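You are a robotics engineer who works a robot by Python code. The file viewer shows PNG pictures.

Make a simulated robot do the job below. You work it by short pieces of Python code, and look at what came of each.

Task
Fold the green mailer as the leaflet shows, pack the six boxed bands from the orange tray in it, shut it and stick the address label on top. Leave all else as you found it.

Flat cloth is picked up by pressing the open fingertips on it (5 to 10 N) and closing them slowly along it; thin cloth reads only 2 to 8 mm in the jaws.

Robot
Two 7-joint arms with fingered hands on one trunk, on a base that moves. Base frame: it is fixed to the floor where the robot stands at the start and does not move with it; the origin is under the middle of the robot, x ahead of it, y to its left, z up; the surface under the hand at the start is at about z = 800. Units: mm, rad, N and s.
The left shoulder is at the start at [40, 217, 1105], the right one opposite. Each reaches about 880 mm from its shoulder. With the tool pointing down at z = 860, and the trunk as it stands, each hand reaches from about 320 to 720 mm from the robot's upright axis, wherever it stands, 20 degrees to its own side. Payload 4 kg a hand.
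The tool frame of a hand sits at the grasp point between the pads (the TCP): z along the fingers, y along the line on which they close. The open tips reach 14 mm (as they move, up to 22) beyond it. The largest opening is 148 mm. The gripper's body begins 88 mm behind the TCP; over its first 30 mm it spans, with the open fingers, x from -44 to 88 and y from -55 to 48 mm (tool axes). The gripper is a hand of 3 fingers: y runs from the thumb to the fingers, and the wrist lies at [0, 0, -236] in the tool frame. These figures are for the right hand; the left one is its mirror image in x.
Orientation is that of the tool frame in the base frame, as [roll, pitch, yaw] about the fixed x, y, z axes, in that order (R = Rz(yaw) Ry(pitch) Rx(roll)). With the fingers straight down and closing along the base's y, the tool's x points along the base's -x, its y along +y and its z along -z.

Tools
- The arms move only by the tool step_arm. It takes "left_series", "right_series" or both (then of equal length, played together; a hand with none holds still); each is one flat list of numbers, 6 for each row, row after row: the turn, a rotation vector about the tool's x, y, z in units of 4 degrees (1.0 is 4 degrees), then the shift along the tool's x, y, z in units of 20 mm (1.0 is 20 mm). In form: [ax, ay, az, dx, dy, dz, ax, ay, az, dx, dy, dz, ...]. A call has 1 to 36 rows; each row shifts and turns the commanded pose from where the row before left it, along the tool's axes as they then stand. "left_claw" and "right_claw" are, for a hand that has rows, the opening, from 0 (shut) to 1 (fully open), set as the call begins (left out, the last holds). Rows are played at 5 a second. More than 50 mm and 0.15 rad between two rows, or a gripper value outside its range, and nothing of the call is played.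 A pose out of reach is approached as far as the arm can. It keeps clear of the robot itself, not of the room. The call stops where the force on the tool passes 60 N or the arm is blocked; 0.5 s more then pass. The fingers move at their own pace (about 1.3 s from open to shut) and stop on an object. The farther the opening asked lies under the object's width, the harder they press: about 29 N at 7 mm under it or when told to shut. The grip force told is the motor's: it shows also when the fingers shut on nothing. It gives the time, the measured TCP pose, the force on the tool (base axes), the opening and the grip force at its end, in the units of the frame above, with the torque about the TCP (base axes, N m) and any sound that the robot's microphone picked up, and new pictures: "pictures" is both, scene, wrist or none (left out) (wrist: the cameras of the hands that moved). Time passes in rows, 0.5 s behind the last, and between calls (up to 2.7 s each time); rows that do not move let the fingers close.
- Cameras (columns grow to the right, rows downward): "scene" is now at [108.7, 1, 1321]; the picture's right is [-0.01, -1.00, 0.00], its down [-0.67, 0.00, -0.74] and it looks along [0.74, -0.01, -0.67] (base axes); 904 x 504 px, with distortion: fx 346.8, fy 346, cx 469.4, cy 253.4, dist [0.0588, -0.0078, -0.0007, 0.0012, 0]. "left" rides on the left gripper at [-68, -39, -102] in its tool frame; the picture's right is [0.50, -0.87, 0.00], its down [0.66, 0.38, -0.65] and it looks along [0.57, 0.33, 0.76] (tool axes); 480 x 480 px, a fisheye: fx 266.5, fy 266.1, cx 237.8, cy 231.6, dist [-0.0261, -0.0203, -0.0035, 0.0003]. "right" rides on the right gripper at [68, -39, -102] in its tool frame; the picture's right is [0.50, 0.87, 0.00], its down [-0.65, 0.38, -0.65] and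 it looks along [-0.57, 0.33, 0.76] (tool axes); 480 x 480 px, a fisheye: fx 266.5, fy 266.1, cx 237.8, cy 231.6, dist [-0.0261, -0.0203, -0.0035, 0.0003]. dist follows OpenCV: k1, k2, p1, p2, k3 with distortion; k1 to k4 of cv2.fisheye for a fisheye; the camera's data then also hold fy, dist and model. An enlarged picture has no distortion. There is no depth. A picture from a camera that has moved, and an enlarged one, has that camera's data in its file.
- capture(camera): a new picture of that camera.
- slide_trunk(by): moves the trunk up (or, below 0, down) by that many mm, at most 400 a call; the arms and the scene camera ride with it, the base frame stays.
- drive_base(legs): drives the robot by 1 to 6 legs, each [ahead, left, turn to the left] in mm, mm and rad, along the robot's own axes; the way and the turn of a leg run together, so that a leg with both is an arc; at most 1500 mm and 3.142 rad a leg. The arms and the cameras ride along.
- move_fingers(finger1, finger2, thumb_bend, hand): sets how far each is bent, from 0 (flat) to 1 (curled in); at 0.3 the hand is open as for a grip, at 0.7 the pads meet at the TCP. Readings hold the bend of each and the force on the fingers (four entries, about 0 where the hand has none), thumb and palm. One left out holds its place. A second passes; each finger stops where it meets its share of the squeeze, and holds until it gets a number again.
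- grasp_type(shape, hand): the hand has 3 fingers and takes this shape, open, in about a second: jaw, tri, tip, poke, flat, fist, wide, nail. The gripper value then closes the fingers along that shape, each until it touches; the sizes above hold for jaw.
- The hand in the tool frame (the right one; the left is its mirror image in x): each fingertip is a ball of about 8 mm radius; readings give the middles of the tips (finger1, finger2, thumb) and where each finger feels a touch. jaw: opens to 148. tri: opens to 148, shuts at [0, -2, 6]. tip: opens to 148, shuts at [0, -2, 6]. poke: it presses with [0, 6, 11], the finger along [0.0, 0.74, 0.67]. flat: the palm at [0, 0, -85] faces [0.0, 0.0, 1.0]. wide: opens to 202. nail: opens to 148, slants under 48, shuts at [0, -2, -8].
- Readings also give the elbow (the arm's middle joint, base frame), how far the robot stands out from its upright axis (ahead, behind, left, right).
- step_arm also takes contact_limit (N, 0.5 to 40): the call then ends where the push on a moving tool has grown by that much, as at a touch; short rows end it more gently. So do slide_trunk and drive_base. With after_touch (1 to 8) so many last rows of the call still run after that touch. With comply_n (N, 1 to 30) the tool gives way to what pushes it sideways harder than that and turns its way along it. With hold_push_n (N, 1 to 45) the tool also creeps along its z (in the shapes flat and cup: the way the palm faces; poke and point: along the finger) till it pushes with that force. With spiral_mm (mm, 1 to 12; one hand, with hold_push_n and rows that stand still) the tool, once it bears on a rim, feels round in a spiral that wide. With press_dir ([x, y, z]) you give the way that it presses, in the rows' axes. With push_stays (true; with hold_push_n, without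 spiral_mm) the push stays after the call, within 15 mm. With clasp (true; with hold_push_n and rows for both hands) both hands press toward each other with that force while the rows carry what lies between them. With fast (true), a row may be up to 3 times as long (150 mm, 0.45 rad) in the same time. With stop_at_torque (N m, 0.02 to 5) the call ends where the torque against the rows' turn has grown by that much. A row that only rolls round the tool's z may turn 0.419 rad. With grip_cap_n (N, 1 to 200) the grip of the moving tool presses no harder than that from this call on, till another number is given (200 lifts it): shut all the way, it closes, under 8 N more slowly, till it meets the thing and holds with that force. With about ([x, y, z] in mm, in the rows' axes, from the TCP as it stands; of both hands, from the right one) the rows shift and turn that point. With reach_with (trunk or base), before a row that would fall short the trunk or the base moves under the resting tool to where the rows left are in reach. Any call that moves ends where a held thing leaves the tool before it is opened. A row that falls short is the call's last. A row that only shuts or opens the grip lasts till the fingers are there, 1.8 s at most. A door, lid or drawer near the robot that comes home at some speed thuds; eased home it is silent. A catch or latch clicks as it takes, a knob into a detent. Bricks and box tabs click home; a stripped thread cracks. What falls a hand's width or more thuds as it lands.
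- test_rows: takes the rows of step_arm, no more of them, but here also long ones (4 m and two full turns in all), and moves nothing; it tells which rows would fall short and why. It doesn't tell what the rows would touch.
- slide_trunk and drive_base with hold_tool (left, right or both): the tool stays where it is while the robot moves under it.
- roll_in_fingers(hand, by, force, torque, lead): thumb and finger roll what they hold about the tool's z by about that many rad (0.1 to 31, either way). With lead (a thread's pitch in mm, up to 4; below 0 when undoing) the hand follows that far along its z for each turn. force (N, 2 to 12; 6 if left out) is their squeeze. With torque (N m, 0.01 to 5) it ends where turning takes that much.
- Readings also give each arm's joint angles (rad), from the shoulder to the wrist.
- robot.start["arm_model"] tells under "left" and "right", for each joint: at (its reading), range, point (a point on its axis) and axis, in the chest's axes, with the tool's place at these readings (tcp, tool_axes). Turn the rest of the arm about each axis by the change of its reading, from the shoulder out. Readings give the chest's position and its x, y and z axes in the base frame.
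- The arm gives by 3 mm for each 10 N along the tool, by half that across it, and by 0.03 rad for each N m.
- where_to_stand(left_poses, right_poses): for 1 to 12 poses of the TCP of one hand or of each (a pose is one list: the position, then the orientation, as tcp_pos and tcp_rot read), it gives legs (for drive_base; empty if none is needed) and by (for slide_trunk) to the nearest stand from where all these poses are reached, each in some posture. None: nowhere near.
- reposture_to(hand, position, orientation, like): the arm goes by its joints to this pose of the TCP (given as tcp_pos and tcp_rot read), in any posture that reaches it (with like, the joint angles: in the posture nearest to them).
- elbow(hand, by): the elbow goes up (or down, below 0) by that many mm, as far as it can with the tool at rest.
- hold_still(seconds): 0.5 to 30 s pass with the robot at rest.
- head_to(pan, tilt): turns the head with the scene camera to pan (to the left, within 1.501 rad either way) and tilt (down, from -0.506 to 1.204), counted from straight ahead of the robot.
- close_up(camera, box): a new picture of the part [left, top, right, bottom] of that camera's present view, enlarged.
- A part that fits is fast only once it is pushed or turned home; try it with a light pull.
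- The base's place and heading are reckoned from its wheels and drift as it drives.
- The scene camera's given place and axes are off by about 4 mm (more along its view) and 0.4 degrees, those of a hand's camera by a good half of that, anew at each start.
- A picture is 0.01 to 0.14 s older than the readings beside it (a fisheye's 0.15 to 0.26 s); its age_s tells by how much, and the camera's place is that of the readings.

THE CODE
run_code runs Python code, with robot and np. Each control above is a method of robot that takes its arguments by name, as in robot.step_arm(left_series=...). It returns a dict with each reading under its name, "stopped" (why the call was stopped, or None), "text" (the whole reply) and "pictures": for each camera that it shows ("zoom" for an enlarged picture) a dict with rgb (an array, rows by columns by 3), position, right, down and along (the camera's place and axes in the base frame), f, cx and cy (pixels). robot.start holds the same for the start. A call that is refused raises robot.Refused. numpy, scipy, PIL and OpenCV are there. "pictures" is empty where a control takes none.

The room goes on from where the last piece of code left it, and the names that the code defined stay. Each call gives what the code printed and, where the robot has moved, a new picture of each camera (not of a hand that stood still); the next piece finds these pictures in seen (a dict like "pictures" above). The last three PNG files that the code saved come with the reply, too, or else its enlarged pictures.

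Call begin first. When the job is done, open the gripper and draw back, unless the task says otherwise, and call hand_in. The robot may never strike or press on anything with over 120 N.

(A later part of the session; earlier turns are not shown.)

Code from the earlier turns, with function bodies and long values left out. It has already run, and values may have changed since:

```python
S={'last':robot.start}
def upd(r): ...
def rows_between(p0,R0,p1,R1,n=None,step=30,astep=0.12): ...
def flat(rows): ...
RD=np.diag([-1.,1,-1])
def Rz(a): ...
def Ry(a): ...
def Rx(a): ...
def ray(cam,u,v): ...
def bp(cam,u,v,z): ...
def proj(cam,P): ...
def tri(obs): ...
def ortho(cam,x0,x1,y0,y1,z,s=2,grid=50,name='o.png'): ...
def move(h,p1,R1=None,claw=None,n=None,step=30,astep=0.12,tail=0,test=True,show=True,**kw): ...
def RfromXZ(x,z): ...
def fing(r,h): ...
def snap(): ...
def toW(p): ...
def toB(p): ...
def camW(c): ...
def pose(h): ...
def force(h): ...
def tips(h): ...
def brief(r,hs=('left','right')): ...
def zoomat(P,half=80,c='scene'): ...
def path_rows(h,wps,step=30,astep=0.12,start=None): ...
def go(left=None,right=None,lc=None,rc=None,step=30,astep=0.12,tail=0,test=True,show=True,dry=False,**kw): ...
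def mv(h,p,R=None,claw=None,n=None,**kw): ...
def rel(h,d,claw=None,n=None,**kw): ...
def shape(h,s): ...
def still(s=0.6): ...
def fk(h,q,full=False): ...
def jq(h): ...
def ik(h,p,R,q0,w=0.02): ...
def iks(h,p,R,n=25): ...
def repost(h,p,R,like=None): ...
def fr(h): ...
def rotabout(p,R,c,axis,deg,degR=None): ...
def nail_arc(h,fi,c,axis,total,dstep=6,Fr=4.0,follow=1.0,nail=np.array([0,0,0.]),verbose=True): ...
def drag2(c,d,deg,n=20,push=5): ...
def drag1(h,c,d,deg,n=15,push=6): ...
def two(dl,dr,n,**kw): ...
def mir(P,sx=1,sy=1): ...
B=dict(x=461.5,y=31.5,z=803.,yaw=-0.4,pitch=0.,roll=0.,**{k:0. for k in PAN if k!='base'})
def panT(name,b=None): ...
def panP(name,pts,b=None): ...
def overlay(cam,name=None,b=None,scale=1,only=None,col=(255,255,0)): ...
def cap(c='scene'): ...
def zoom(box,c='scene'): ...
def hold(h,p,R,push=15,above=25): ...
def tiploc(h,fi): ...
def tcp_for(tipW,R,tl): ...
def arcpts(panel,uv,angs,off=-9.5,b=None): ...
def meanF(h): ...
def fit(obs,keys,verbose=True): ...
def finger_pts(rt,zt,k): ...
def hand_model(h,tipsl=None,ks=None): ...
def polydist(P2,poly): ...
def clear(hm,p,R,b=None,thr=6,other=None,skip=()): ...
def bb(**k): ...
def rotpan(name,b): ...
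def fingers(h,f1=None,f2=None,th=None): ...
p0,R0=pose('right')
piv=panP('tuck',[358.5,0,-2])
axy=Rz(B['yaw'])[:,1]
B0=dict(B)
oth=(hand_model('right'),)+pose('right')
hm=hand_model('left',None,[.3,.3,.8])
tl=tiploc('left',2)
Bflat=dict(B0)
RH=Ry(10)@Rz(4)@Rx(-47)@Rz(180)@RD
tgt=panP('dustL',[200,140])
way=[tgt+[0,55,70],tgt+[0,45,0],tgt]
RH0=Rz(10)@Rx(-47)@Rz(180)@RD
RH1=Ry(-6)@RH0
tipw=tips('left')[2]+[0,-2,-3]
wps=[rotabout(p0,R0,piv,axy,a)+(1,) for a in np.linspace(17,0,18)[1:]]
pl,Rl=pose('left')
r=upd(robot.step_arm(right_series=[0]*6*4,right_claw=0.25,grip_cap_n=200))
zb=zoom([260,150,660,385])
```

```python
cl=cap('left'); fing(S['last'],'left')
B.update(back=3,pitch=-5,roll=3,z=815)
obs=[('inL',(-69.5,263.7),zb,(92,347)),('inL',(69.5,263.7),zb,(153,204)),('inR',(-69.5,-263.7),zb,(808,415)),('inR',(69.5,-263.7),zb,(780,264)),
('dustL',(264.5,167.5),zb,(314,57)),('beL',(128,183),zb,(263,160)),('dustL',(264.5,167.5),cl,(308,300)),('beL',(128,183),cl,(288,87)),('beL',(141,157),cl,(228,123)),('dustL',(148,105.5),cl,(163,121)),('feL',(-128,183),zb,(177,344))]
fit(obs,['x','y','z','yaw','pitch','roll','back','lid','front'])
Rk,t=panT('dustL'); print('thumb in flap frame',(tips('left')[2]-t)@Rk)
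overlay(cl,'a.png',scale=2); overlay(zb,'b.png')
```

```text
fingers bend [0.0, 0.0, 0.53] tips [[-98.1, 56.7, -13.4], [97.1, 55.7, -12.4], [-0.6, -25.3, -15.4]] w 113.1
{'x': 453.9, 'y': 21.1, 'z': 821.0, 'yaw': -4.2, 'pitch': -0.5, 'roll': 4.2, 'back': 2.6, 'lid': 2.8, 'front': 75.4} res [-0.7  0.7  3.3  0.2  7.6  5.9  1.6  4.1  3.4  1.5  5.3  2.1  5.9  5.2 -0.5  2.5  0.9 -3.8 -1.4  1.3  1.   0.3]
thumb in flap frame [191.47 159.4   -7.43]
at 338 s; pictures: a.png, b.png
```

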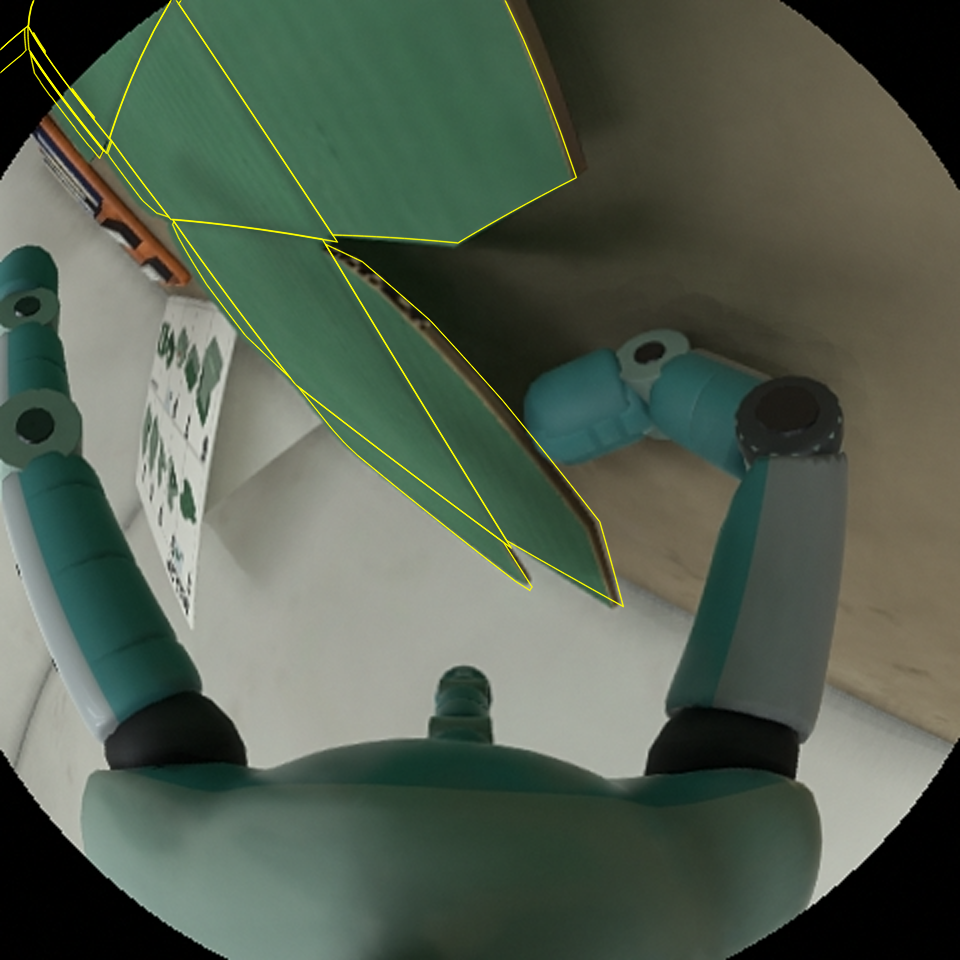

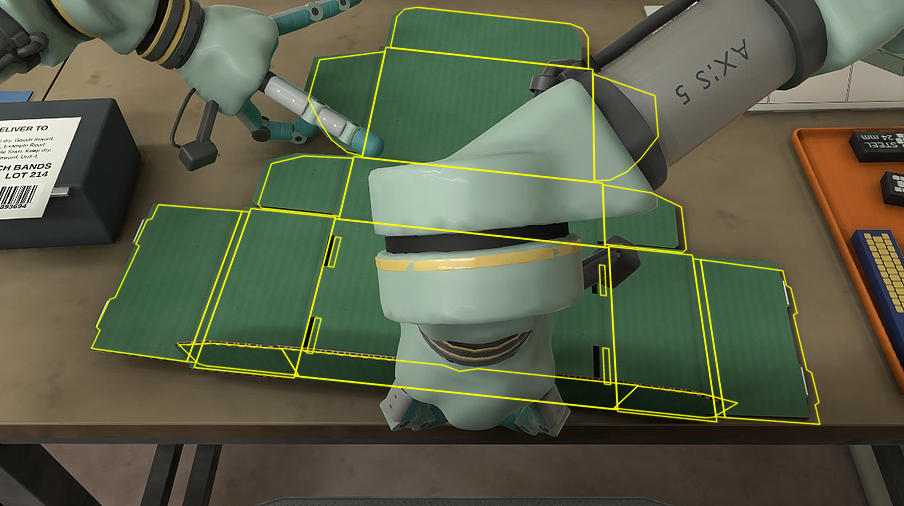

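```python
pr,Rr=pose('right')
r=upd(robot.step_arm(right_series=[0]*6*6,right_claw=0,grip_cap_n=12)); brief(r,('right',))
p0,R0=pose('right')
go(right=[rotabout(p0,R0,piv,axy,a)+(1,) for a in np.linspace(0,16,14)[1:]])
pl,Rl=pose('left')
go(left=[(pl+[0,0,-6],Rl,2),(pl+[0,40,-4],Rl,4),(pl+[0,70,100],Rl,6)])
shape('left','poke'); still(2); fing(S['last'],'left')
fingers('left',0,0); 
for i in range(3): r=still(2); fing(r,'left')
zb=zoom([260,120,660,355]); cl=cap('left')
```

```text
t 340.3 stopped: None
  R p [366.5  11.  848.7] z [ 0.24 -0.01 -0.97] y [-0.97  0.03 -0.24] F [0.8 0.1 0.8] w 4.3 gf 12.2 ff [0.0, 0.0, 0.0, 0.0, 10.0, 0.1]
   >> left_touch: [-, -, [-0.2, -20.2, -18.0]]
   >> right_touch: [-, -, [0.9, -5.6, 4.9]]
t 343.5 stopped: None
  R p [397.8  10.1 971.6] z [-0.03  0.01 -1.  ] y [-1.    0.03  0.03] F [ 0.2 -0.4 -0.4] w 4.4 gf 12.6 ff [0.1, 0.0, 0.0, 0.0, 9.8, 0.1]
   >> right_touch: [-, -, [0.3, -6.0, 4.7]]
t 346.5 stopped: None
  L p [662.5 208.5 944. ] z [ 0.2  -0.72 -0.67] y [ 0.05 -0.67  0.74] F [0.9 0.6 0.4] w 112.5 gf 0.2 ff [0.0, 0.0, 0.0, 0.0, 0.0, 0.0]
   >> right_touch: [-, -, [-0.1, -6.0, 5.1]]
poke bend [0.78, 0.78, 0.9] tips [[-16.9, 8.5, -32.9], [16.7, 10.3, -33.5], [1.4, -0.3, 6.4]] w 0.0
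fingers bend [0.21, 0.21, 0.7] tips [[-79.7, 45.8, -3.7], [81.4, 46.7, -3.7], [1.4, -0.3, 6.4]] w 77.7
fingers bend [0.01, 0.0, 0.87] tips [[-98.5, 56.2, -13.9], [99.2, 56.8, -15.1], [1.4, -0.3, 6.4]] w 99.1
fingers bend [0.01, 0.0, 0.87] tips [[-98.5, 56.2, -13.9], [98.2, 56.9, -15.2], [1.4, -0.3, 6.4]] w 99.2
at 358 s; pictures: scene, right, left, 358_zoom.png
```

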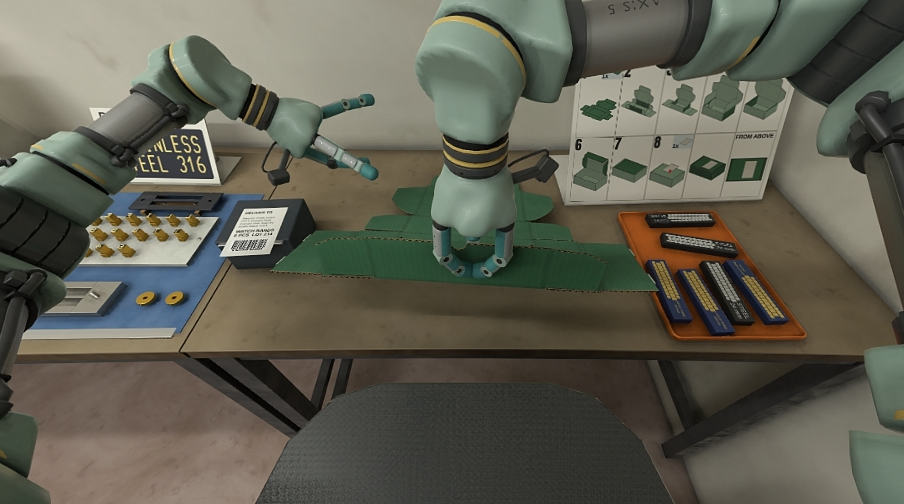

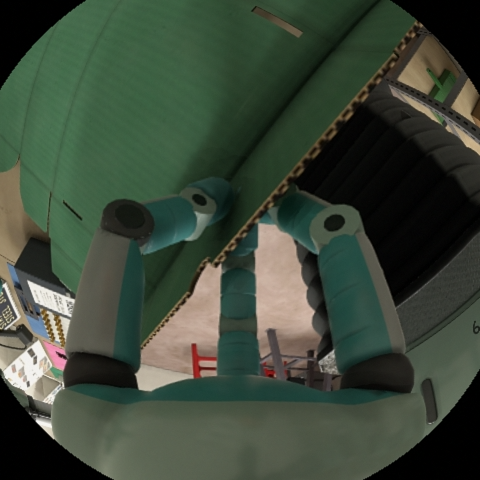

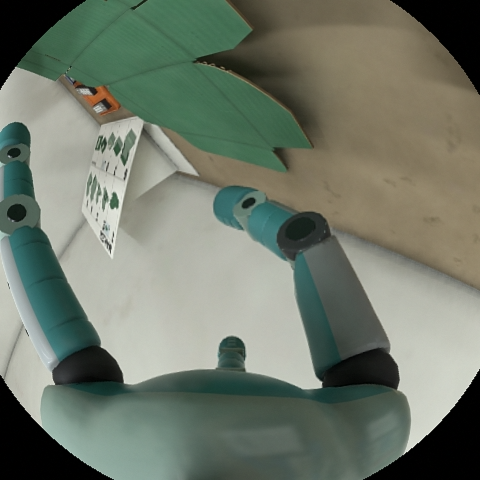

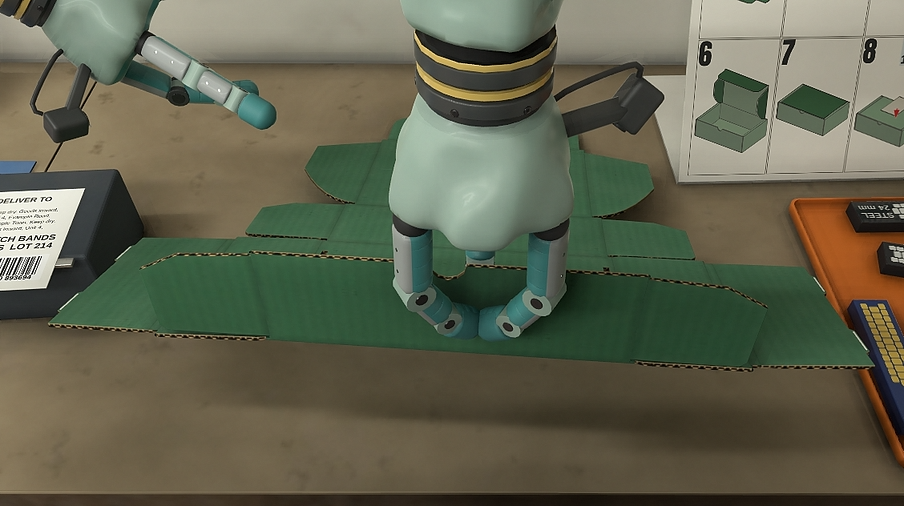

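```python
B.update(pitch=20,z=910,x=465,y=20,roll=0,back=3,lid=0)
obs=[('inL',(-69.5,263.7),zb,(48,323)),('inL',(69.5,263.7),zb,(142,237)),('inR',(-69.5,-263.7),zb,(873,367)),('inR',(69.5,-263.7),zb,(807,267)),
('dustL',(210.5,167.5),zb,(305,166)),('dustL',(264.5,167.5),zb,(318,145)),('dustR',(264.5,-167.5),zb,(648,164)),('beL',(128,183),zb,(262,208)),('beR',(128,-183),zb,(687,231)),
('dustL',(264.5,167.5),cl,(312,146)),('beL',(128,183),cl,(253,31)),('dustL',(148,105.5),cl,(194,61)),('feL',(-128,183),zb,(141,268)),('feR',(-128,-183),zb,(767,306))]
fit(obs,['x','y','z','yaw','pitch','roll','back','lid','front'])
hm=hand_model('left',None,[.3,.3,.45]); tl=tiploc('left',2); oth=(hand_model('right'),)+pose('right')
RH=Ry(10)@Rz(-2)@Rx(-42)@Rz(180)@RD
tgt=panP('dustL',[203,132]); print(tgt); tgt[2]=815
way=[tgt+[0,55,70],tgt+[0,42,8],tgt+[0,20,0],tgt]
for t in way: print('  ',t,clear(hm,tcp_for(t,RH,tl),RH,other=oth,thr=8))
print('front crease',panP('base',[-74.5,-20]))
```

```text
{'x': 463.3, 'y': 23.4, 'z': 910.4, 'yaw': -4.8, 'pitch': 19.3, 'roll': -0.5, 'back': -1.4, 'lid': 5.5, 'front': 81.7} res [-2.2  0.5  0.8 -3.6  7.   5.9  3.1  0.6  1.4  3.6  2.   2.6  3.3  0.3  1.7  0.7  2.9  0.1  8.6  5.7  3.  -2.4 -3.   2.2 -0.3 -0.2  3.6 -1.4]
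[665.38 139.06 844.47]
   [665.38 194.06 885.  ] []
   [665.38 181.06 823.  ] []
   [665.38 159.06 815.  ] [('beL', 'f0d', 3), ('back', 'f0d', 5), ('table', 'f2m', 5), ('table', 'f2d', 6)]
   [665.38 139.06 815.  ] [('back', 'f0d', 4), ('table', 'f2m', 5), ('table', 'f2d', 6)]
front crease [391.58   9.31 935.16]
at 358 s; pictures: none, as the robot has not moved
```

```python
RH=Ry(13)@Rz(-2)@Rx(-42)@Rz(180)@RD
go(left=[(tcp_for(way[0],RH,tl),RH)],step=20,show=False)
go(left=[(tcp_for(t,RH,tl),RH,n) for t,n in zip(way[1:],(7,3,3))],contact_limit=4); fr('left')
RH1=Ry(-3)@Rz(2)@Rx(-42)@Rz(180)@RD
pl,Rl=pose('left')
wps=[rotabout(p0,R0,piv,axy,a)+(1,) for a in np.linspace(16,1,16)[1:]]
go(right=wps,left=[(pl,Rl,4),(tcp_for(tgt+[0,0,-1],RH1,tl),RH1,10)]); fr('left')
r=mv('right',pose('right')[0]+[-3,0,-30],n=15,contact_limit=2.5)
```

```text
Traceback (most recent call last):
  File "code56", line 3, in <module>
    go(left=[(tcp_for(way[0],RH,tl),RH)],step=20,show=False)
    ~~^^^^^^^^^^^^^^^^^^^^^^^^^^^^^^^^^^^^^^^^^^^^^^^^^^^^^^
  File "code11", line 47, in go
    if 'short' in t: raise RuntimeError('TEST: '+t)
                     ^^^^^^^^^^^^^^^^^^^^^^^^^^^^^^
RuntimeError: TEST: left hand would fall short: row 4 (row 4: the arm is stretched; short by 10.0 mm and 0.07 rad; no clear posture reaches the last pose from here; it does with the base 100.0 mm ahead and 0.0 to the left; it does with the tool turned by [0.367, -0.332, 0.157] rad about the base axes; with reach_with the robot looks for a place from which the rows are in reach)
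left fingertips at the last pose, as now bent (base frame): [[692.0, 79.0, 958.0], [881.0, 52.0, 916.0], [779.0, 95.0, 885.0]]
at 358 s; pictures: scene
```

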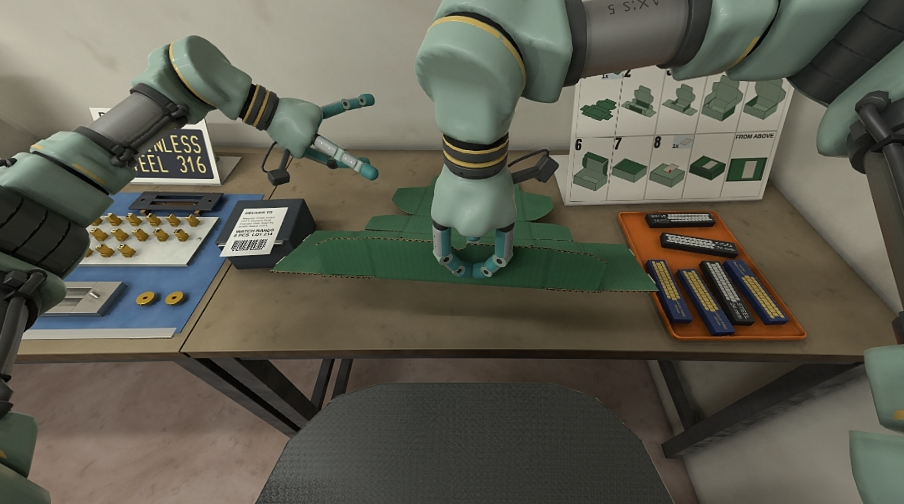

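```python
for ry,rz,tilt in ((12,8,42),(10,12,40),(12,14,38),(8,6,38)):
    RH=Ry(ry)@Rz(rz)@Rx(-tilt)@Rz(180)@RD
    print(ry,rz,tilt,[clear(hm,tcp_for(t,RH,tl),RH,other=oth,thr=4) for t in way])
    print('   ',robot.test_rows(left_series=flat(path_rows('left',[(tcp_for(t,RH,tl),RH) for t in way])))['text'][:120])
```

```text
12 8 42 [[], [], [], []]
    every row is in reach
left fingertips at the last pose, as now bent (base frame): [[689.0, 7.0, 885.0], [881.0, 14.0, 84
10 12 40 [[], [], [], []]
    every row is in reach
left fingertips at the last pose, as now bent (base frame): [[688.0, -1.0, 881.0], [881.0, 19.0, 8
12 14 38 [[], [], [], []]
    every row is in reach
left fingertips at the last pose, as now bent (base frame): [[692.0, -7.0, 882.0], [883.0, 20.0, 8
8 6 38 [[], [], [('back', 'f0d', -1), ('beL', 'f0d', 3)], [('back', 'f0d', -1)]]
    every row is in reach
left fingertips at the last pose, as now bent (base frame): [[682.0, 7.0, 878.0], [877.0, 7.0, 852
at 358 s; pictures: scene
```

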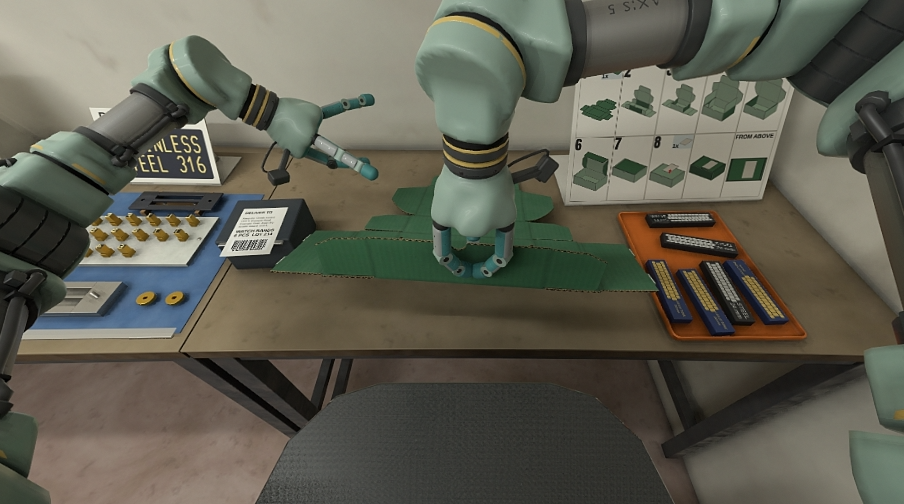

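```python
RH=Ry(12)@Rz(8)@Rx(-42)@Rz(180)@RD
go(left=[(tcp_for(way[0],RH,tl),RH)],step=20,show=False)
go(left=[(tcp_for(t,RH,tl),RH,n) for t,n in zip(way[1:],(7,3,3))],contact_limit=4); fr('left')
RH1=Ry(-2)@Rz(6)@Rx(-42)@Rz(180)@RD
pl,Rl=pose('left')
wps=[rotabout(p0,R0,piv,axy,a)+(1,) for a in np.linspace(16,1,16)[1:]]
go(right=wps,left=[(pl,Rl,4),(tcp_for(tgt+[0,0,-1],RH1,tl),RH1,10)]); fr('left')
r=mv('right',pose('right')[0]+[-3,0,-30],n=15,contact_limit=2.5)
```

```text
t 364.1 stopped: None
  L p [664.3 141.9 821.6] z [-0.07 -0.66 -0.75] y [ 0.24 -0.74  0.63] F [ 0.3 -0.4 -0.8] w 99.1 gf 0.1 ff [0.0, 0.1, 0.0, 0.1, 0.1, 0.0]
   >> right_touch: [-, -, [-0.2, -6.1, 4.7]]
   tips [[583.0, 96.5, 887.8], [773.9, 123.0, 848.6], [665.1, 138.1, 816.3]] ff [0.0, 0.1, 0.0, 0.1, 0.1, 0.0] F [ 0.3 -0.4 -0.8] touch [None, None, [-0.2, -20.2, -18.0]]
t 368.4 stopped: None
  L p [665.2 141.9 817.6] z [ 0.1  -0.66 -0.74] y [ 0.05 -0.74  0.67] F [-0.6  0.9 -0.6] w 99.2 gf 0.3 ff [0.0, 0.1, 0.1, 0.1, 0.5, 0.0]
  R p [368.3   9.9 857.2] z [ 0.22 -0.01 -0.98] y [-0.97  0.03 -0.22] F [0.2 0.4 0. ] w 4.4 gf 11.7 ff [0.0, 0.0, 0.0, 0.0, 9.8, 0.0]
   >> left_touch: [-, -, [1.0, -12.0, -22.2]]
   >> right_touch: [-, -, [0.5, -6.6, 4.8]]
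   tips [[568.9, 99.1, 861.7], [764.2, 120.4, 870.8], [667.2, 138.0, 812.7]] ff [0.0, 0.1, 0.1, 0.1, 0.5, 0.0] F [-0.6  0.9 -0.6] touch [None, None, [1.0, -12.0, -22.2]]
t 371.1 stopped: stopped in row 11 (right hand): the force on the tool changed by as much as was asked; the commanded pose now lies on the row's line, as far along as the tool got
  R p [364.3  11.1 838.9] z [ 0.22 -0.01 -0.98] y [-0.97  0.03 -0.22] F [-0.8 -0.6  0.7] w 4.7 gf 12.3 ff [0.0, 0.1, 0.1, 0.1, 10.8, 0.0]
   >> left_touch: [-, -, [0.6, -11.8, -21.1]]
   >> right_touch: [-, -, [-0.5, -5.5, 4.9]]
   >> stopped in row 11 (right hand): the force on the tool changed by as much as was asked; the commanded pose now lies on the row's line, as far along as the tool got
at 371 s; pictures: scene, right, left
```

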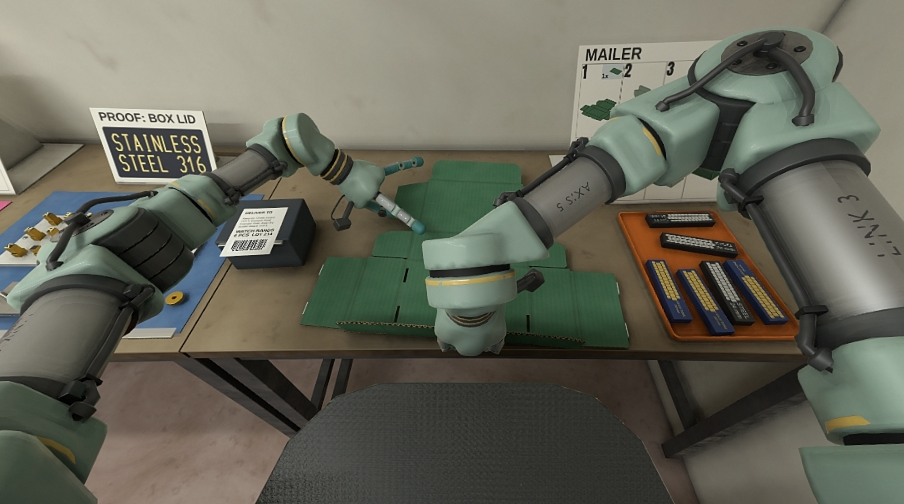

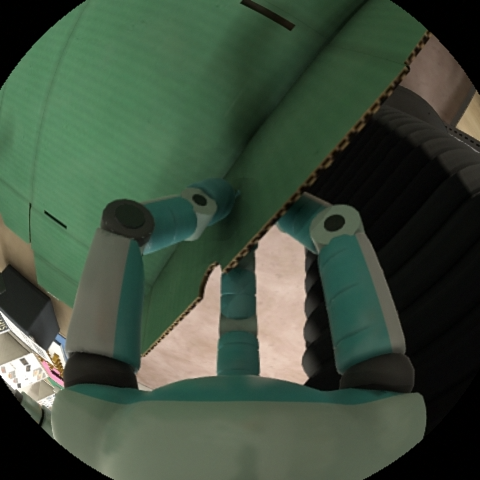

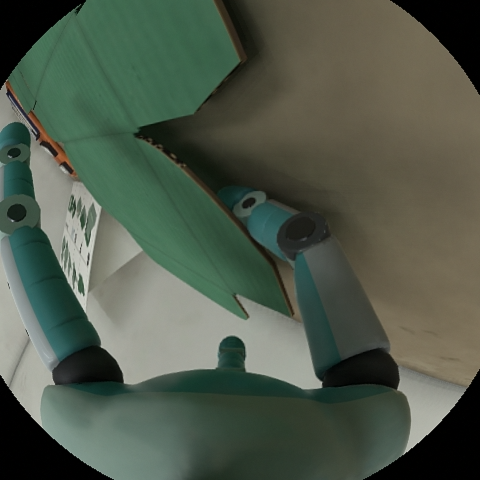

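```python
r=upd(robot.step_arm(right_series=[0]*6*4,right_claw=0.25,grip_cap_n=200))
pr,Rr=pose('right')
go(right=[(pr-Rr[:,2]*65,Rr,5)],show=False)
RRh=Ry(-6)@Rx(18)@Rz(90)@RD
go(right=[([440,-5,900],RRh)],rc=0,tail=2,show=False)
hold('right',[440,0,819],RRh,22,25); fr('left')
zb=zoom([260,150,660,385]); cl=cap('left')
B.update(x=457,y=25,z=803,yaw=-4.8,pitch=0,roll=0,back=10,lid=0,front=72); overlay(zb,'b.png')
```

```text
t 379.9 stopped: None
  R p [438.6   3.4 818. ] z [ 0.1   0.31 -0.95] y [-0.99  0.   -0.11] F [-3.3 -6.7 21.1] w 0.0 gf 29.0 ff [0.1, 0.1, 0.0, 0.0, 0.0, 0.0]
   >> left_touch: [-, -, [-0.5, -13.1, -20.4]]
   tips [[565.6, 99.7, 862.4], [761.0, 120.7, 871.7], [661.8, 138.9, 813.0]] ff [0.0, 0.0, 0.0, 0.0, 1.7, 0.1] F [ 1.4  0.6 -1. ] touch [None, None, [-0.5, -13.1, -20.4]]
at 380 s; pictures: scene, right, b.png
```

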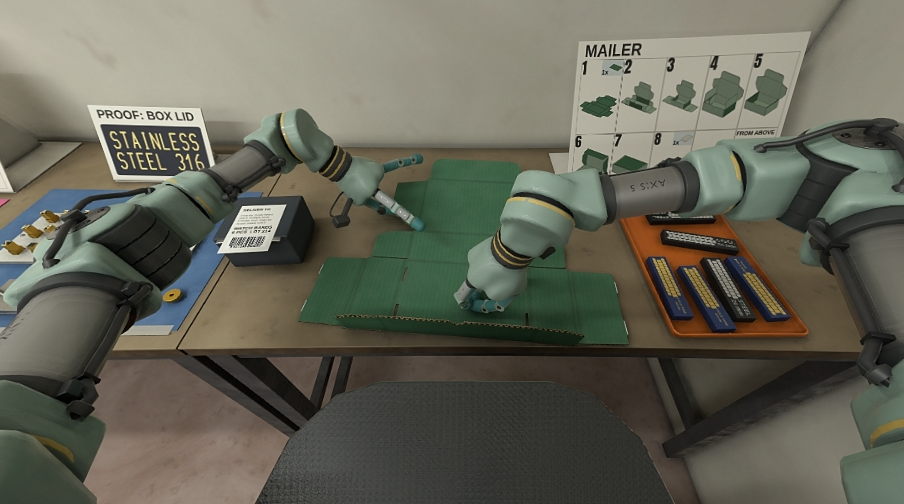

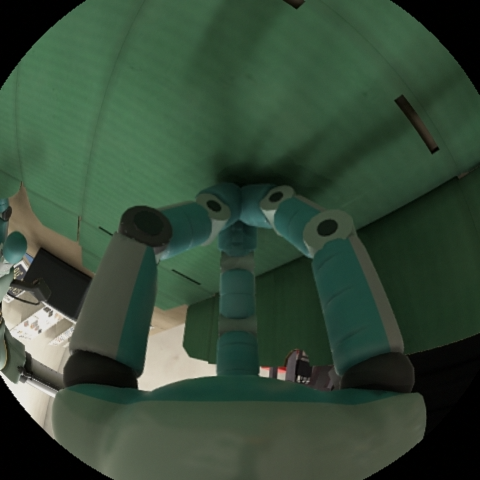

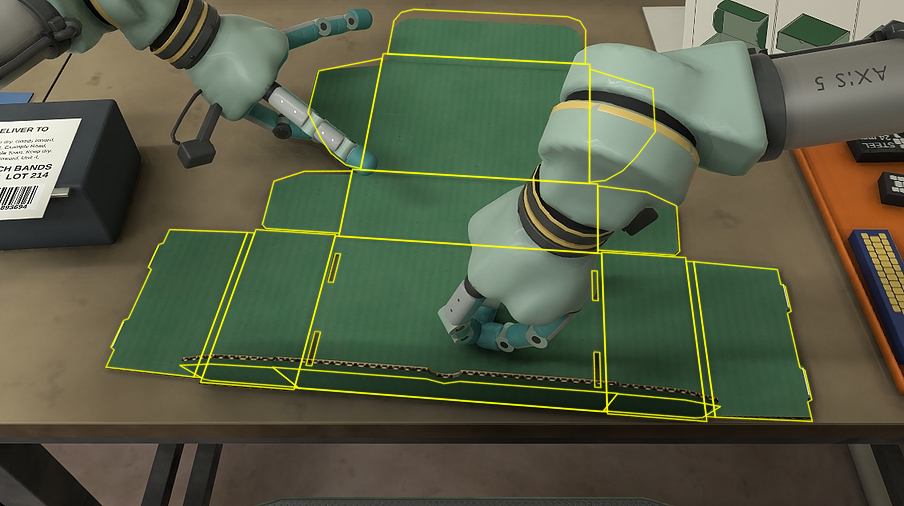

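```python
B['front']=76
oth=(hand_model('right'),)+pose('right')
def lidpose(a,kl=0.33,kd=0.45):
    b=bb(back=a,lid=min(a,35)*kl,dustL=min(a,35)*kd)
    tip=panP('dustL',[196,133,-10],b)
    R=Rz(-4.8)@Ry(-a*0.6)@Rz(13)@Rx(-min(42+a*0.3,50))@Rz(180)@RD
    return tcp_for(tip,R,tl),R,b
q=jq('left')
for a in (10,20,40,55,70,85,100):
    p,R,b=lidpose(a); q,e,an,m=ik('left',p,R,q)
    print(a,p.round(0),clear(hm,p,R,b,thr=3,other=oth),'holder',clear(*oth,b,thr=3,skip=('base',)),round(m,2))
for a0,a1 in ((9,30),(30,55)):
    r=go(left=[lidpose(a)[:2]+(1 if a>13 else 3,) for a in np.linspace(a0,a1,9)[1:]],tail=3,show=False)
    print(a1,'meanF',meanF('left').round(2),r['left_finger forces'],r.get('left_touch'),r['stopped'],'R',pose('right')[0])
B.update({k:lidpose(55)[2][k] for k in ('back','lid','dustL')})
zb=zoom([260,80,660,385]); overlay(zb,'b.png'); overlay(cap('left'),'a.png',scale=1.5)
```

```text
10 [660. 146. 824.] [('dustL', 'f2d', -1), ('dustL', 'f2m', 0)] holder [('table', 'f0d', 1), ('table', 'f2d', 3)] 0.99
20 [654. 147. 849.] [('dustL', 'f2d', -1), ('dustL', 'f2m', 2)] holder [('table', 'f0d', 1), ('table', 'f2d', 3)] 1.06
40 [626. 150. 890.] [('dustL', 'f2d', -1)] holder [('table', 'f0d', 1), ('table', 'f2d', 3)] 0.95
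55 [601. 152. 909.] [('dustL', 'f2d', -1), ('dustL', 'f2m', 3)] holder [('table', 'f0d', 1), ('table', 'f2d', 3)] 0.76
70 [572. 155. 921.] [('dustL', 'f2d', -1), ('dustL', 'f2m', 2)] holder [('table', 'f0d', 1), ('table', 'f2d', 3)] 0.59
85 [541. 157. 925.] [('dustL', 'f2d', -2), ('dustL', 'f2m', 2)] holder [('table', 'f0d', 1), ('table', 'f2d', 3)] 0.45
100 [509. 160. 921.] [('dustL', 'f2d', -2), ('dustL', 'f2m', 1)] holder [('tuck', 'wrist', -32), ('lid', 'wrist', -8), ('dustR', 'wrist', -1), ('table', 'f0d', 1), ('dustR', 'cam', 2), ('table', 'f2d', 3)] 0.35
30 meanF [ 2.14 -0.82 -1.91] [0.1, 0.0, 0.0, 0.0, 2.8, 0.1] [None, None, [-0.7, 1.6, 3.5]] None R [439.12   4.96 817.6 ]
55 meanF [ 1.51  0.9  -2.03] [0.0, 0.0, 0.0, 0.0, 2.6, 0.1] [None, None, [-3.7, 1.8, 5.0]] None R [439.11   5.06 817.6 ]
at 385 s; pictures: scene, left, b.png, a.png
```

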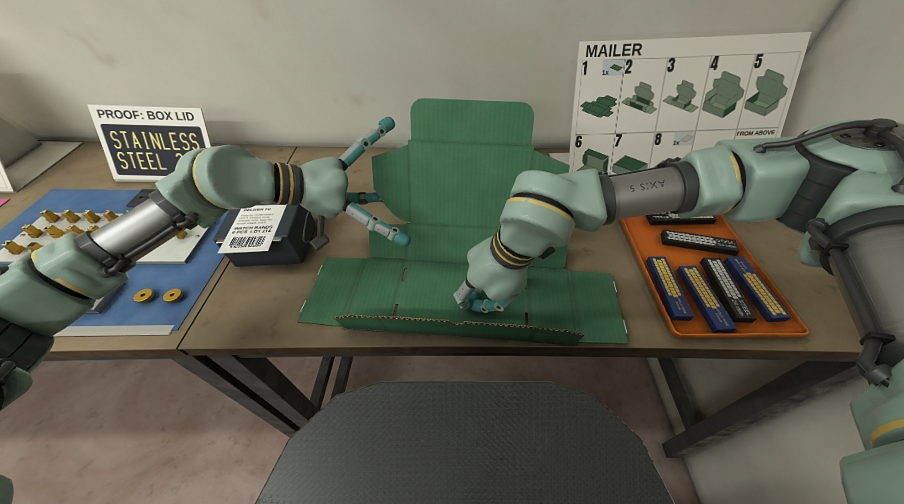

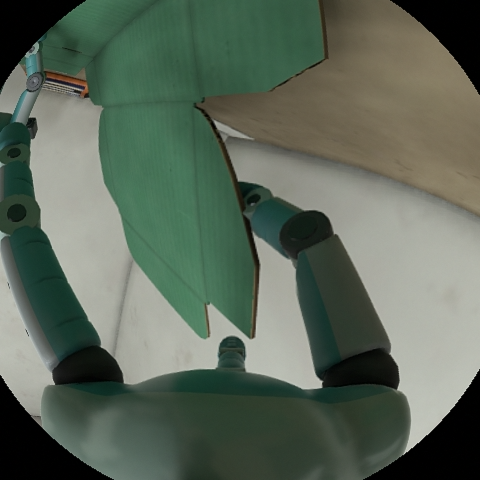

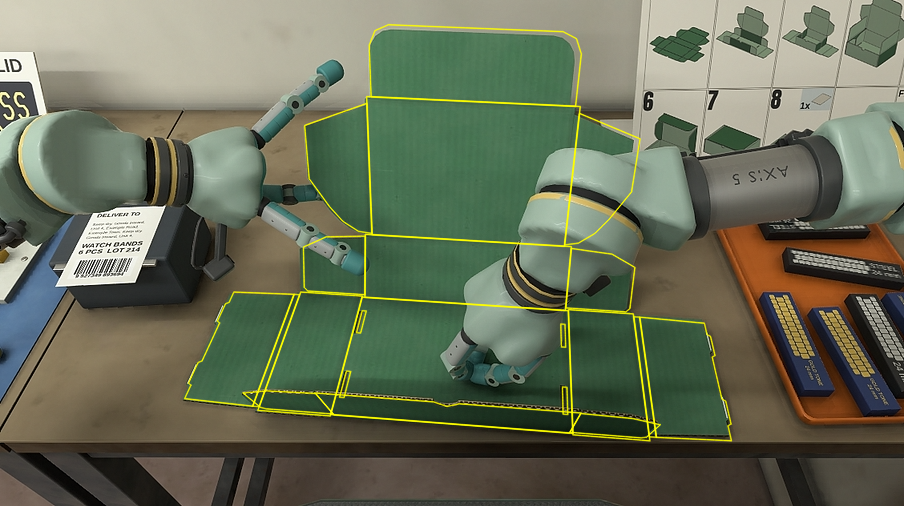

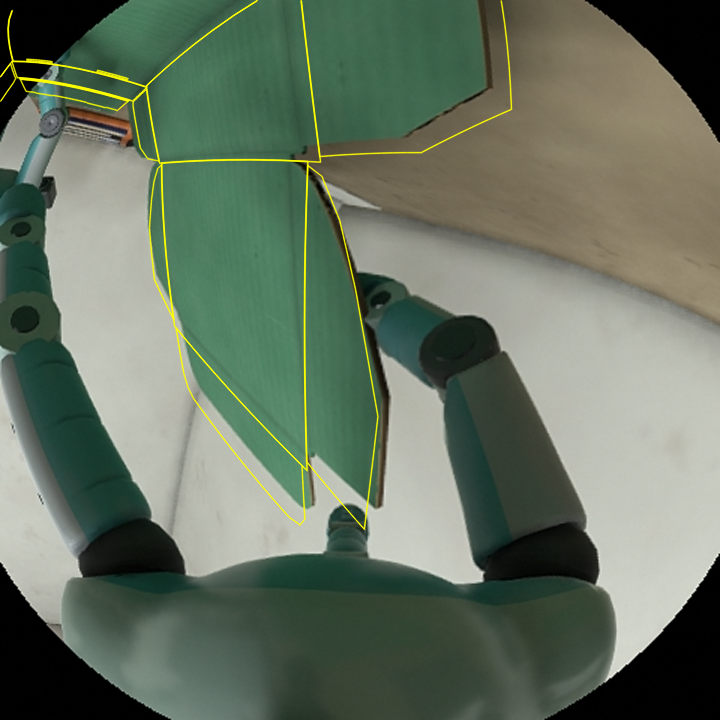

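```python
hmR=hand_model('right')
res=[]
b=bb(back=120,lid=6,dustL=12)
for tx,ty in ((-20,-40),(-20,-80),(-15,-105),(-25,-100)):
  for rx in (30,40,48):
    for ry in (-8,-15,-22):
      for yaw in (30,90,150,210):
        R=Rz(B['yaw'])@Ry(ry)@Rx(rx)@Rz(yaw)@RD
        tip=panP('base',[tx,ty,9]); p=tip-R@np.array([0,0,5.5])
        c=clear(hmR,p,R,b,thr=30); c=[x for x in c if not (x[0] in ('table','base','outR') and x[1].endswith('d'))]
        res.append((c[0][2] if c else 30,tx,ty,rx,ry,yaw,c[:3]))
res.sort(key=lambda x:-x[0])
for x in res[:12]: print(x)
```

```text
(3, -15, -105, 30, -22, 30, [('base', 'f0m', 3), ('feR', 'f0p', 3), ('dustR', 'palm', 3)])
(2, -15, -105, 40, -22, 30, [('base', 'f0m', 2), ('outR', 'f0m', 2), ('outR', 'f2m', 3)])
(2, -15, -105, 40, -22, 150, [('base', 'f1m', 2), ('dustR', 'cam', 2), ('outR', 'f1m', 2)])
(0, -20, -80, 40, -15, 30, [('dustR', 'palm', 0), ('base', 'f2m', 2), ('dustR', 'flange', 3)])
(0, -15, -105, 48, -22, 150, [('base', 'f1m', 0), ('outR', 'f0m', 0), ('outR', 'f1m', 0)])
(0, -25, -100, 30, -15, 30, [('feR', 'f0p', 0), ('dustR', 'palm', 0), ('dustR', 'flange', 1)])
(0, -25, -100, 30, -15, 90, [('dustR', 'palm', 0), ('outR', 'f0m', 0), ('base', 'f0m', 1)])
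(0, -25, -100, 40, -15, 30, [('feR', 'f0p', 0), ('outR', 'f2m', 2), ('base', 'f2m', 3)])
(-1, -20, -40, 30, -22, 90, [('base', 'f0m', -1), ('front', 'palm', 0), ('table', 'f0m', 1)])
(-1, -20, -80, 30, -22, 90, [('base', 'f0m', -1), ('table', 'f0m', 1), ('feR', 'palm', 3)])
(-1, -20, -80, 48, -15, 30, [('base', 'f2m', -1), ('inR', 'cam', -1), ('table', 'f2m', 1)])
(-1, -15, -105, 30, -22, 90, [('outR', 'f0m', -1), ('table', 'f0m', 1), ('base', 'f0m', 3)])
at 385 s; pictures: none, as the robot has not moved
```

```python
R2=Rz(B['yaw'])@Ry(-19)@Rx(27)@Rz(90)@RD
pr,Rr=pose('right'); tipc=pr+Rr@np.array([0,0,5.5])
tip2=panP('base',[-20,-38,0]); tip2[2]=tipc[2]
rows=rows_between(pr,Rr,tip2-R2@np.array([0,0,5.5]),R2,14)+[[0]*6]*3
print(robot.test_rows(right_series=flat(rows))['text'][:100])
r=upd(robot.step_arm(right_series=flat(rows),hold_push_n=22,push_stays=True)); brief(r)
oth=(hand_model('right'),)+pose('right')
for a in (100,110,120):
    p,R,b=lidpose(a,0.2); q,e,an,m=ik('left',p,R,q)
    print(a,p.round(0),clear(hm,p,R,b,thr=3,other=oth),'holder',clear(*oth,b,thr=3,skip=('base',)),round(m,2))
for a0,a1 in ((55,78),(78,100)):
    r=go(left=[lidpose(a,0.2)[:2]+(1,) for a in np.linspace(a0,a1,9)[1:]],tail=3,show=False)
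    print(a1,'meanF',meanF('left').round(2),r['left_finger forces'],r.get('left_touch'),r['stopped'],'R',pose('right')[0])
B.update({k:lidpose(100,0.2)[2][k] for k in ('back','lid','dustL')})
zb=zoom([260,60,660,385]); overlay(zb,'b.png'); overlay(cap('left'),'a.png',scale=1.5)
```

```text
every row is in reach
right fingertips at the last pose, as now bent (base frame): [[525.0, -85.0, 8
t 388.5 stopped: None
  L p [601.5 152.3 909.2] z [ 0.43 -0.78 -0.45] y [-0.35 -0.6   0.72] F [ 1.6 -0.4 -1.6] w 100.8 gf 0.8 ff [0.1, 0.1, 0.0, 0.1, 1.8, 0.0]
  R p [437.   -1.  815.4] z [ 0.34  0.45 -0.83] y [-0.94  0.07 -0.34] F [ 0.8 10.1 31.3] w 0.0 gf 29.2 ff [0.7, 0.0, 0.1, 0.0, 0.0, 0.0]
   >> left_touch: [-, -, [-2.7, 2.1, 4.3]]
   >> right_touch: [[19.2, 14.3, -2.1], -, -]
100 [513. 160. 922.] [('dustL', 'f2d', -2), ('dustL', 'f2m', 1)] holder [('table', 'f0d', 1), ('table', 'f2d', 2), ('table', 'f0m', 3)] 0.36
110 [493. 161. 915.] [('dustL', 'f2d', -2), ('dustL', 'f2m', 1)] holder [('table', 'f0d', 1), ('table', 'f2d', 2), ('table', 'f0m', 3)] 0.32
120 [474. 163. 905.] [('dustL', 'f2d', -2), ('dustL', 'f2m', 1), ('front', 'f0d', 2), ('inL', 'cam', 2), ('front', 'f0m', 3)] holder [('tuck', 'wrist', -18), ('lid', 'wrist', -15), ('dustR', 'wrist', -13), ('dustR', 'cam', -5), ('lid', 'flange', -4), ('dustR', 'flange', -4), ('lid', 'palm', -1), ('tuck', 'flange', -1), ('table', 'f0d', 1), ('table', 'f2d', 2), ('table', 'f0m', 3)] 0.31
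78 meanF [ 1.84 -0.57 -0.58] [0.0, 0.1, 0.0, 0.0, 1.8, 0.1] [None, None, [-3.5, 1.9, 2.7]] None R [437.16  -1.08 815.4 ]
100 meanF [ 1.59 -0.25  0.32] [0.0, 0.0, 0.0, 0.0, 1.6, 0.1] [None, None, [-5.1, 2.1, 3.9]] None R [437.17  -1.18 815.4 ]
at 393 s; pictures: scene, right, left, b.png, a.png
```

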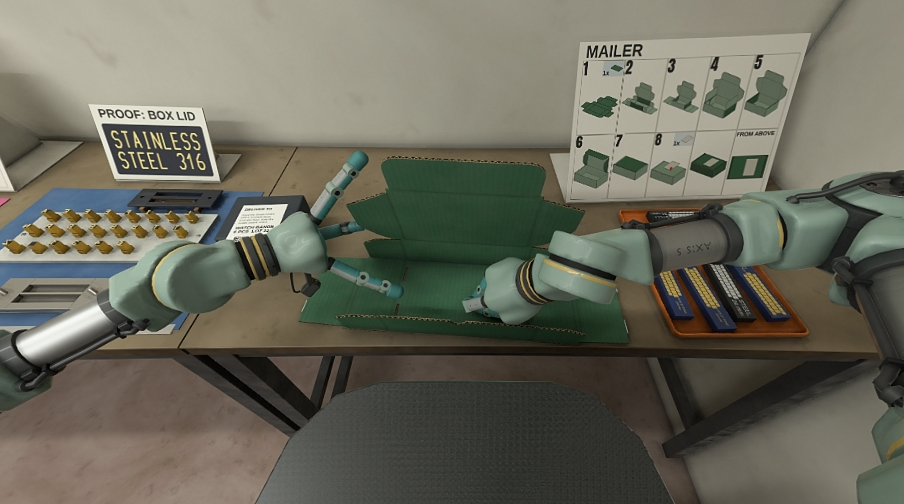

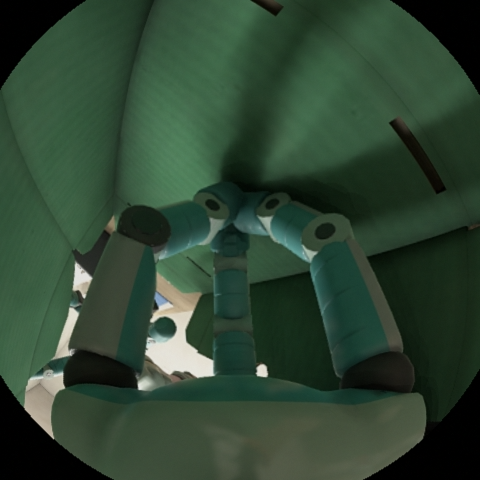

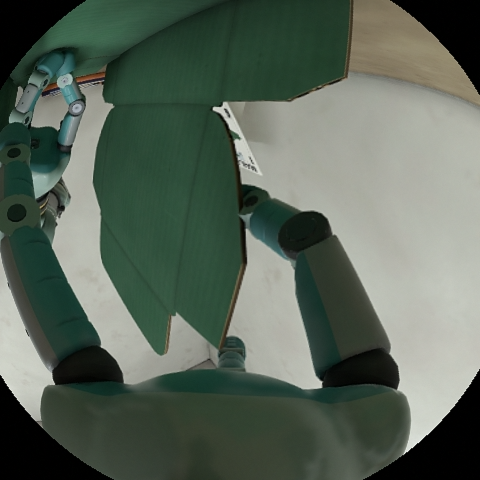

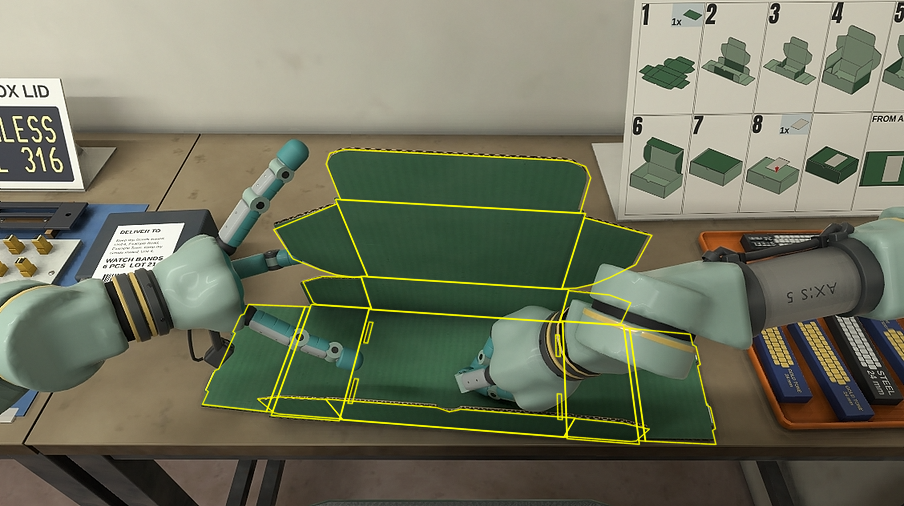

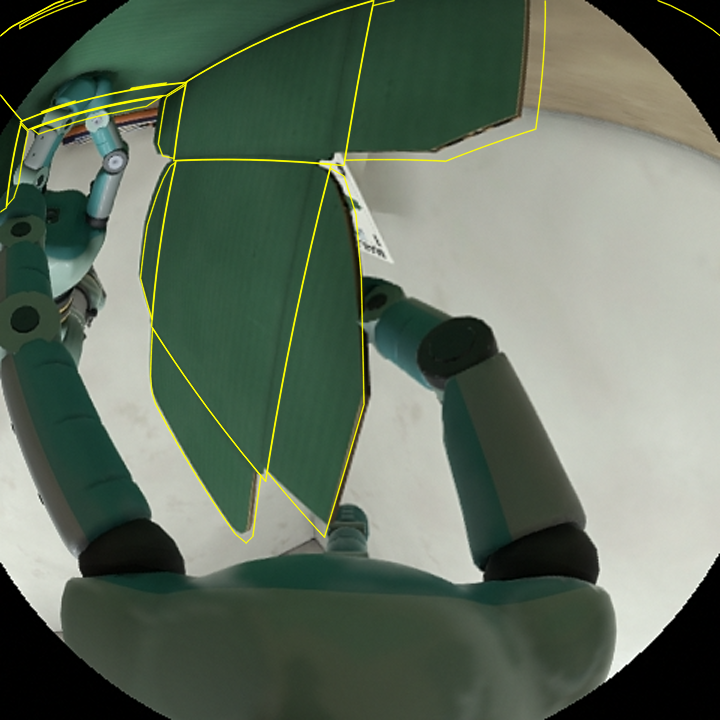

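```python
def lidpose2(a):
    p,R,b=lidpose(a,0.2); tip=p+R@tl
    R=Rz(-4.8)@Ry(-min(a,100)*0.6)@Rz(13)@Rx(-50)@Rz(180)@RD
    return tcp_for(tip,R,tl),R
r=go(left=[lidpose2(a)+(1,) for a in np.linspace(100,113,6)[1:]],tail=3,show=False)
print('meanF',meanF('left').round(2),r['left_finger forces'],r.get('left_touch'),r['stopped'],'R',pose('right')[0])
za=zoom([260,60,660,385]); overlay(za,'a.png',bb(back=113))
for i in range(4):
    r=still(3); print(meanF('left').round(2),r['left_finger forces'])
for a0,a1 in ((113,95),(95,85),(85,75),(75,62)):
    r=go(left=[lidpose2(a)+(1,) for a in np.linspace(a0,a1,5)[1:]],tail=2,show=False)
    print(a1,'meanF',meanF('left').round(2),r['left_finger forces'])
    if r['left_finger forces'][4]<0.15: break
zb=zoom([260,60,660,385]); B.update(back=85,lid=0,dustL=0); overlay(zb,'b.png'); cl=cap('left'); overlay(cl,'c.png',scale=1.5)
```

```text
meanF [ 1.82  0.02 -0.17] [0.0, 0.0, 0.0, 0.0, 1.7, 0.1] [None, None, [-6.0, -12.4, -12.4]] None R [437.08  -1.19 815.4 ]
[1.59 0.08 0.03] [0.0, 0.1, 0.0, 0.1, 1.3, 0.0]
[ 1.35 -0.01  0.09] [0.1, 0.0, 0.0, 0.0, 1.1, 0.0]
[ 1.29 -0.08 -0.08] [0.1, 0.0, 0.1, 0.1, 1.1, 0.1]
[ 1.29  0.18 -0.03] [0.0, 0.0, 0.1, 0.0, 1.1, 0.0]
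95 meanF [ 0.56 -0.12 -0.02] [0.0, 0.0, 0.1, 0.1, 0.3, 0.0]
85 meanF [ 0.43 -0.57  0.25] [0.1, 0.1, 0.0, 0.0, 0.2, 0.0]
75 meanF [ 0.33 -0.09  0.18] [0.0, 0.0, 0.0, 0.0, 0.1, 0.0]
at 411 s; pictures: scene, left, a.png, b.png, c.png
```

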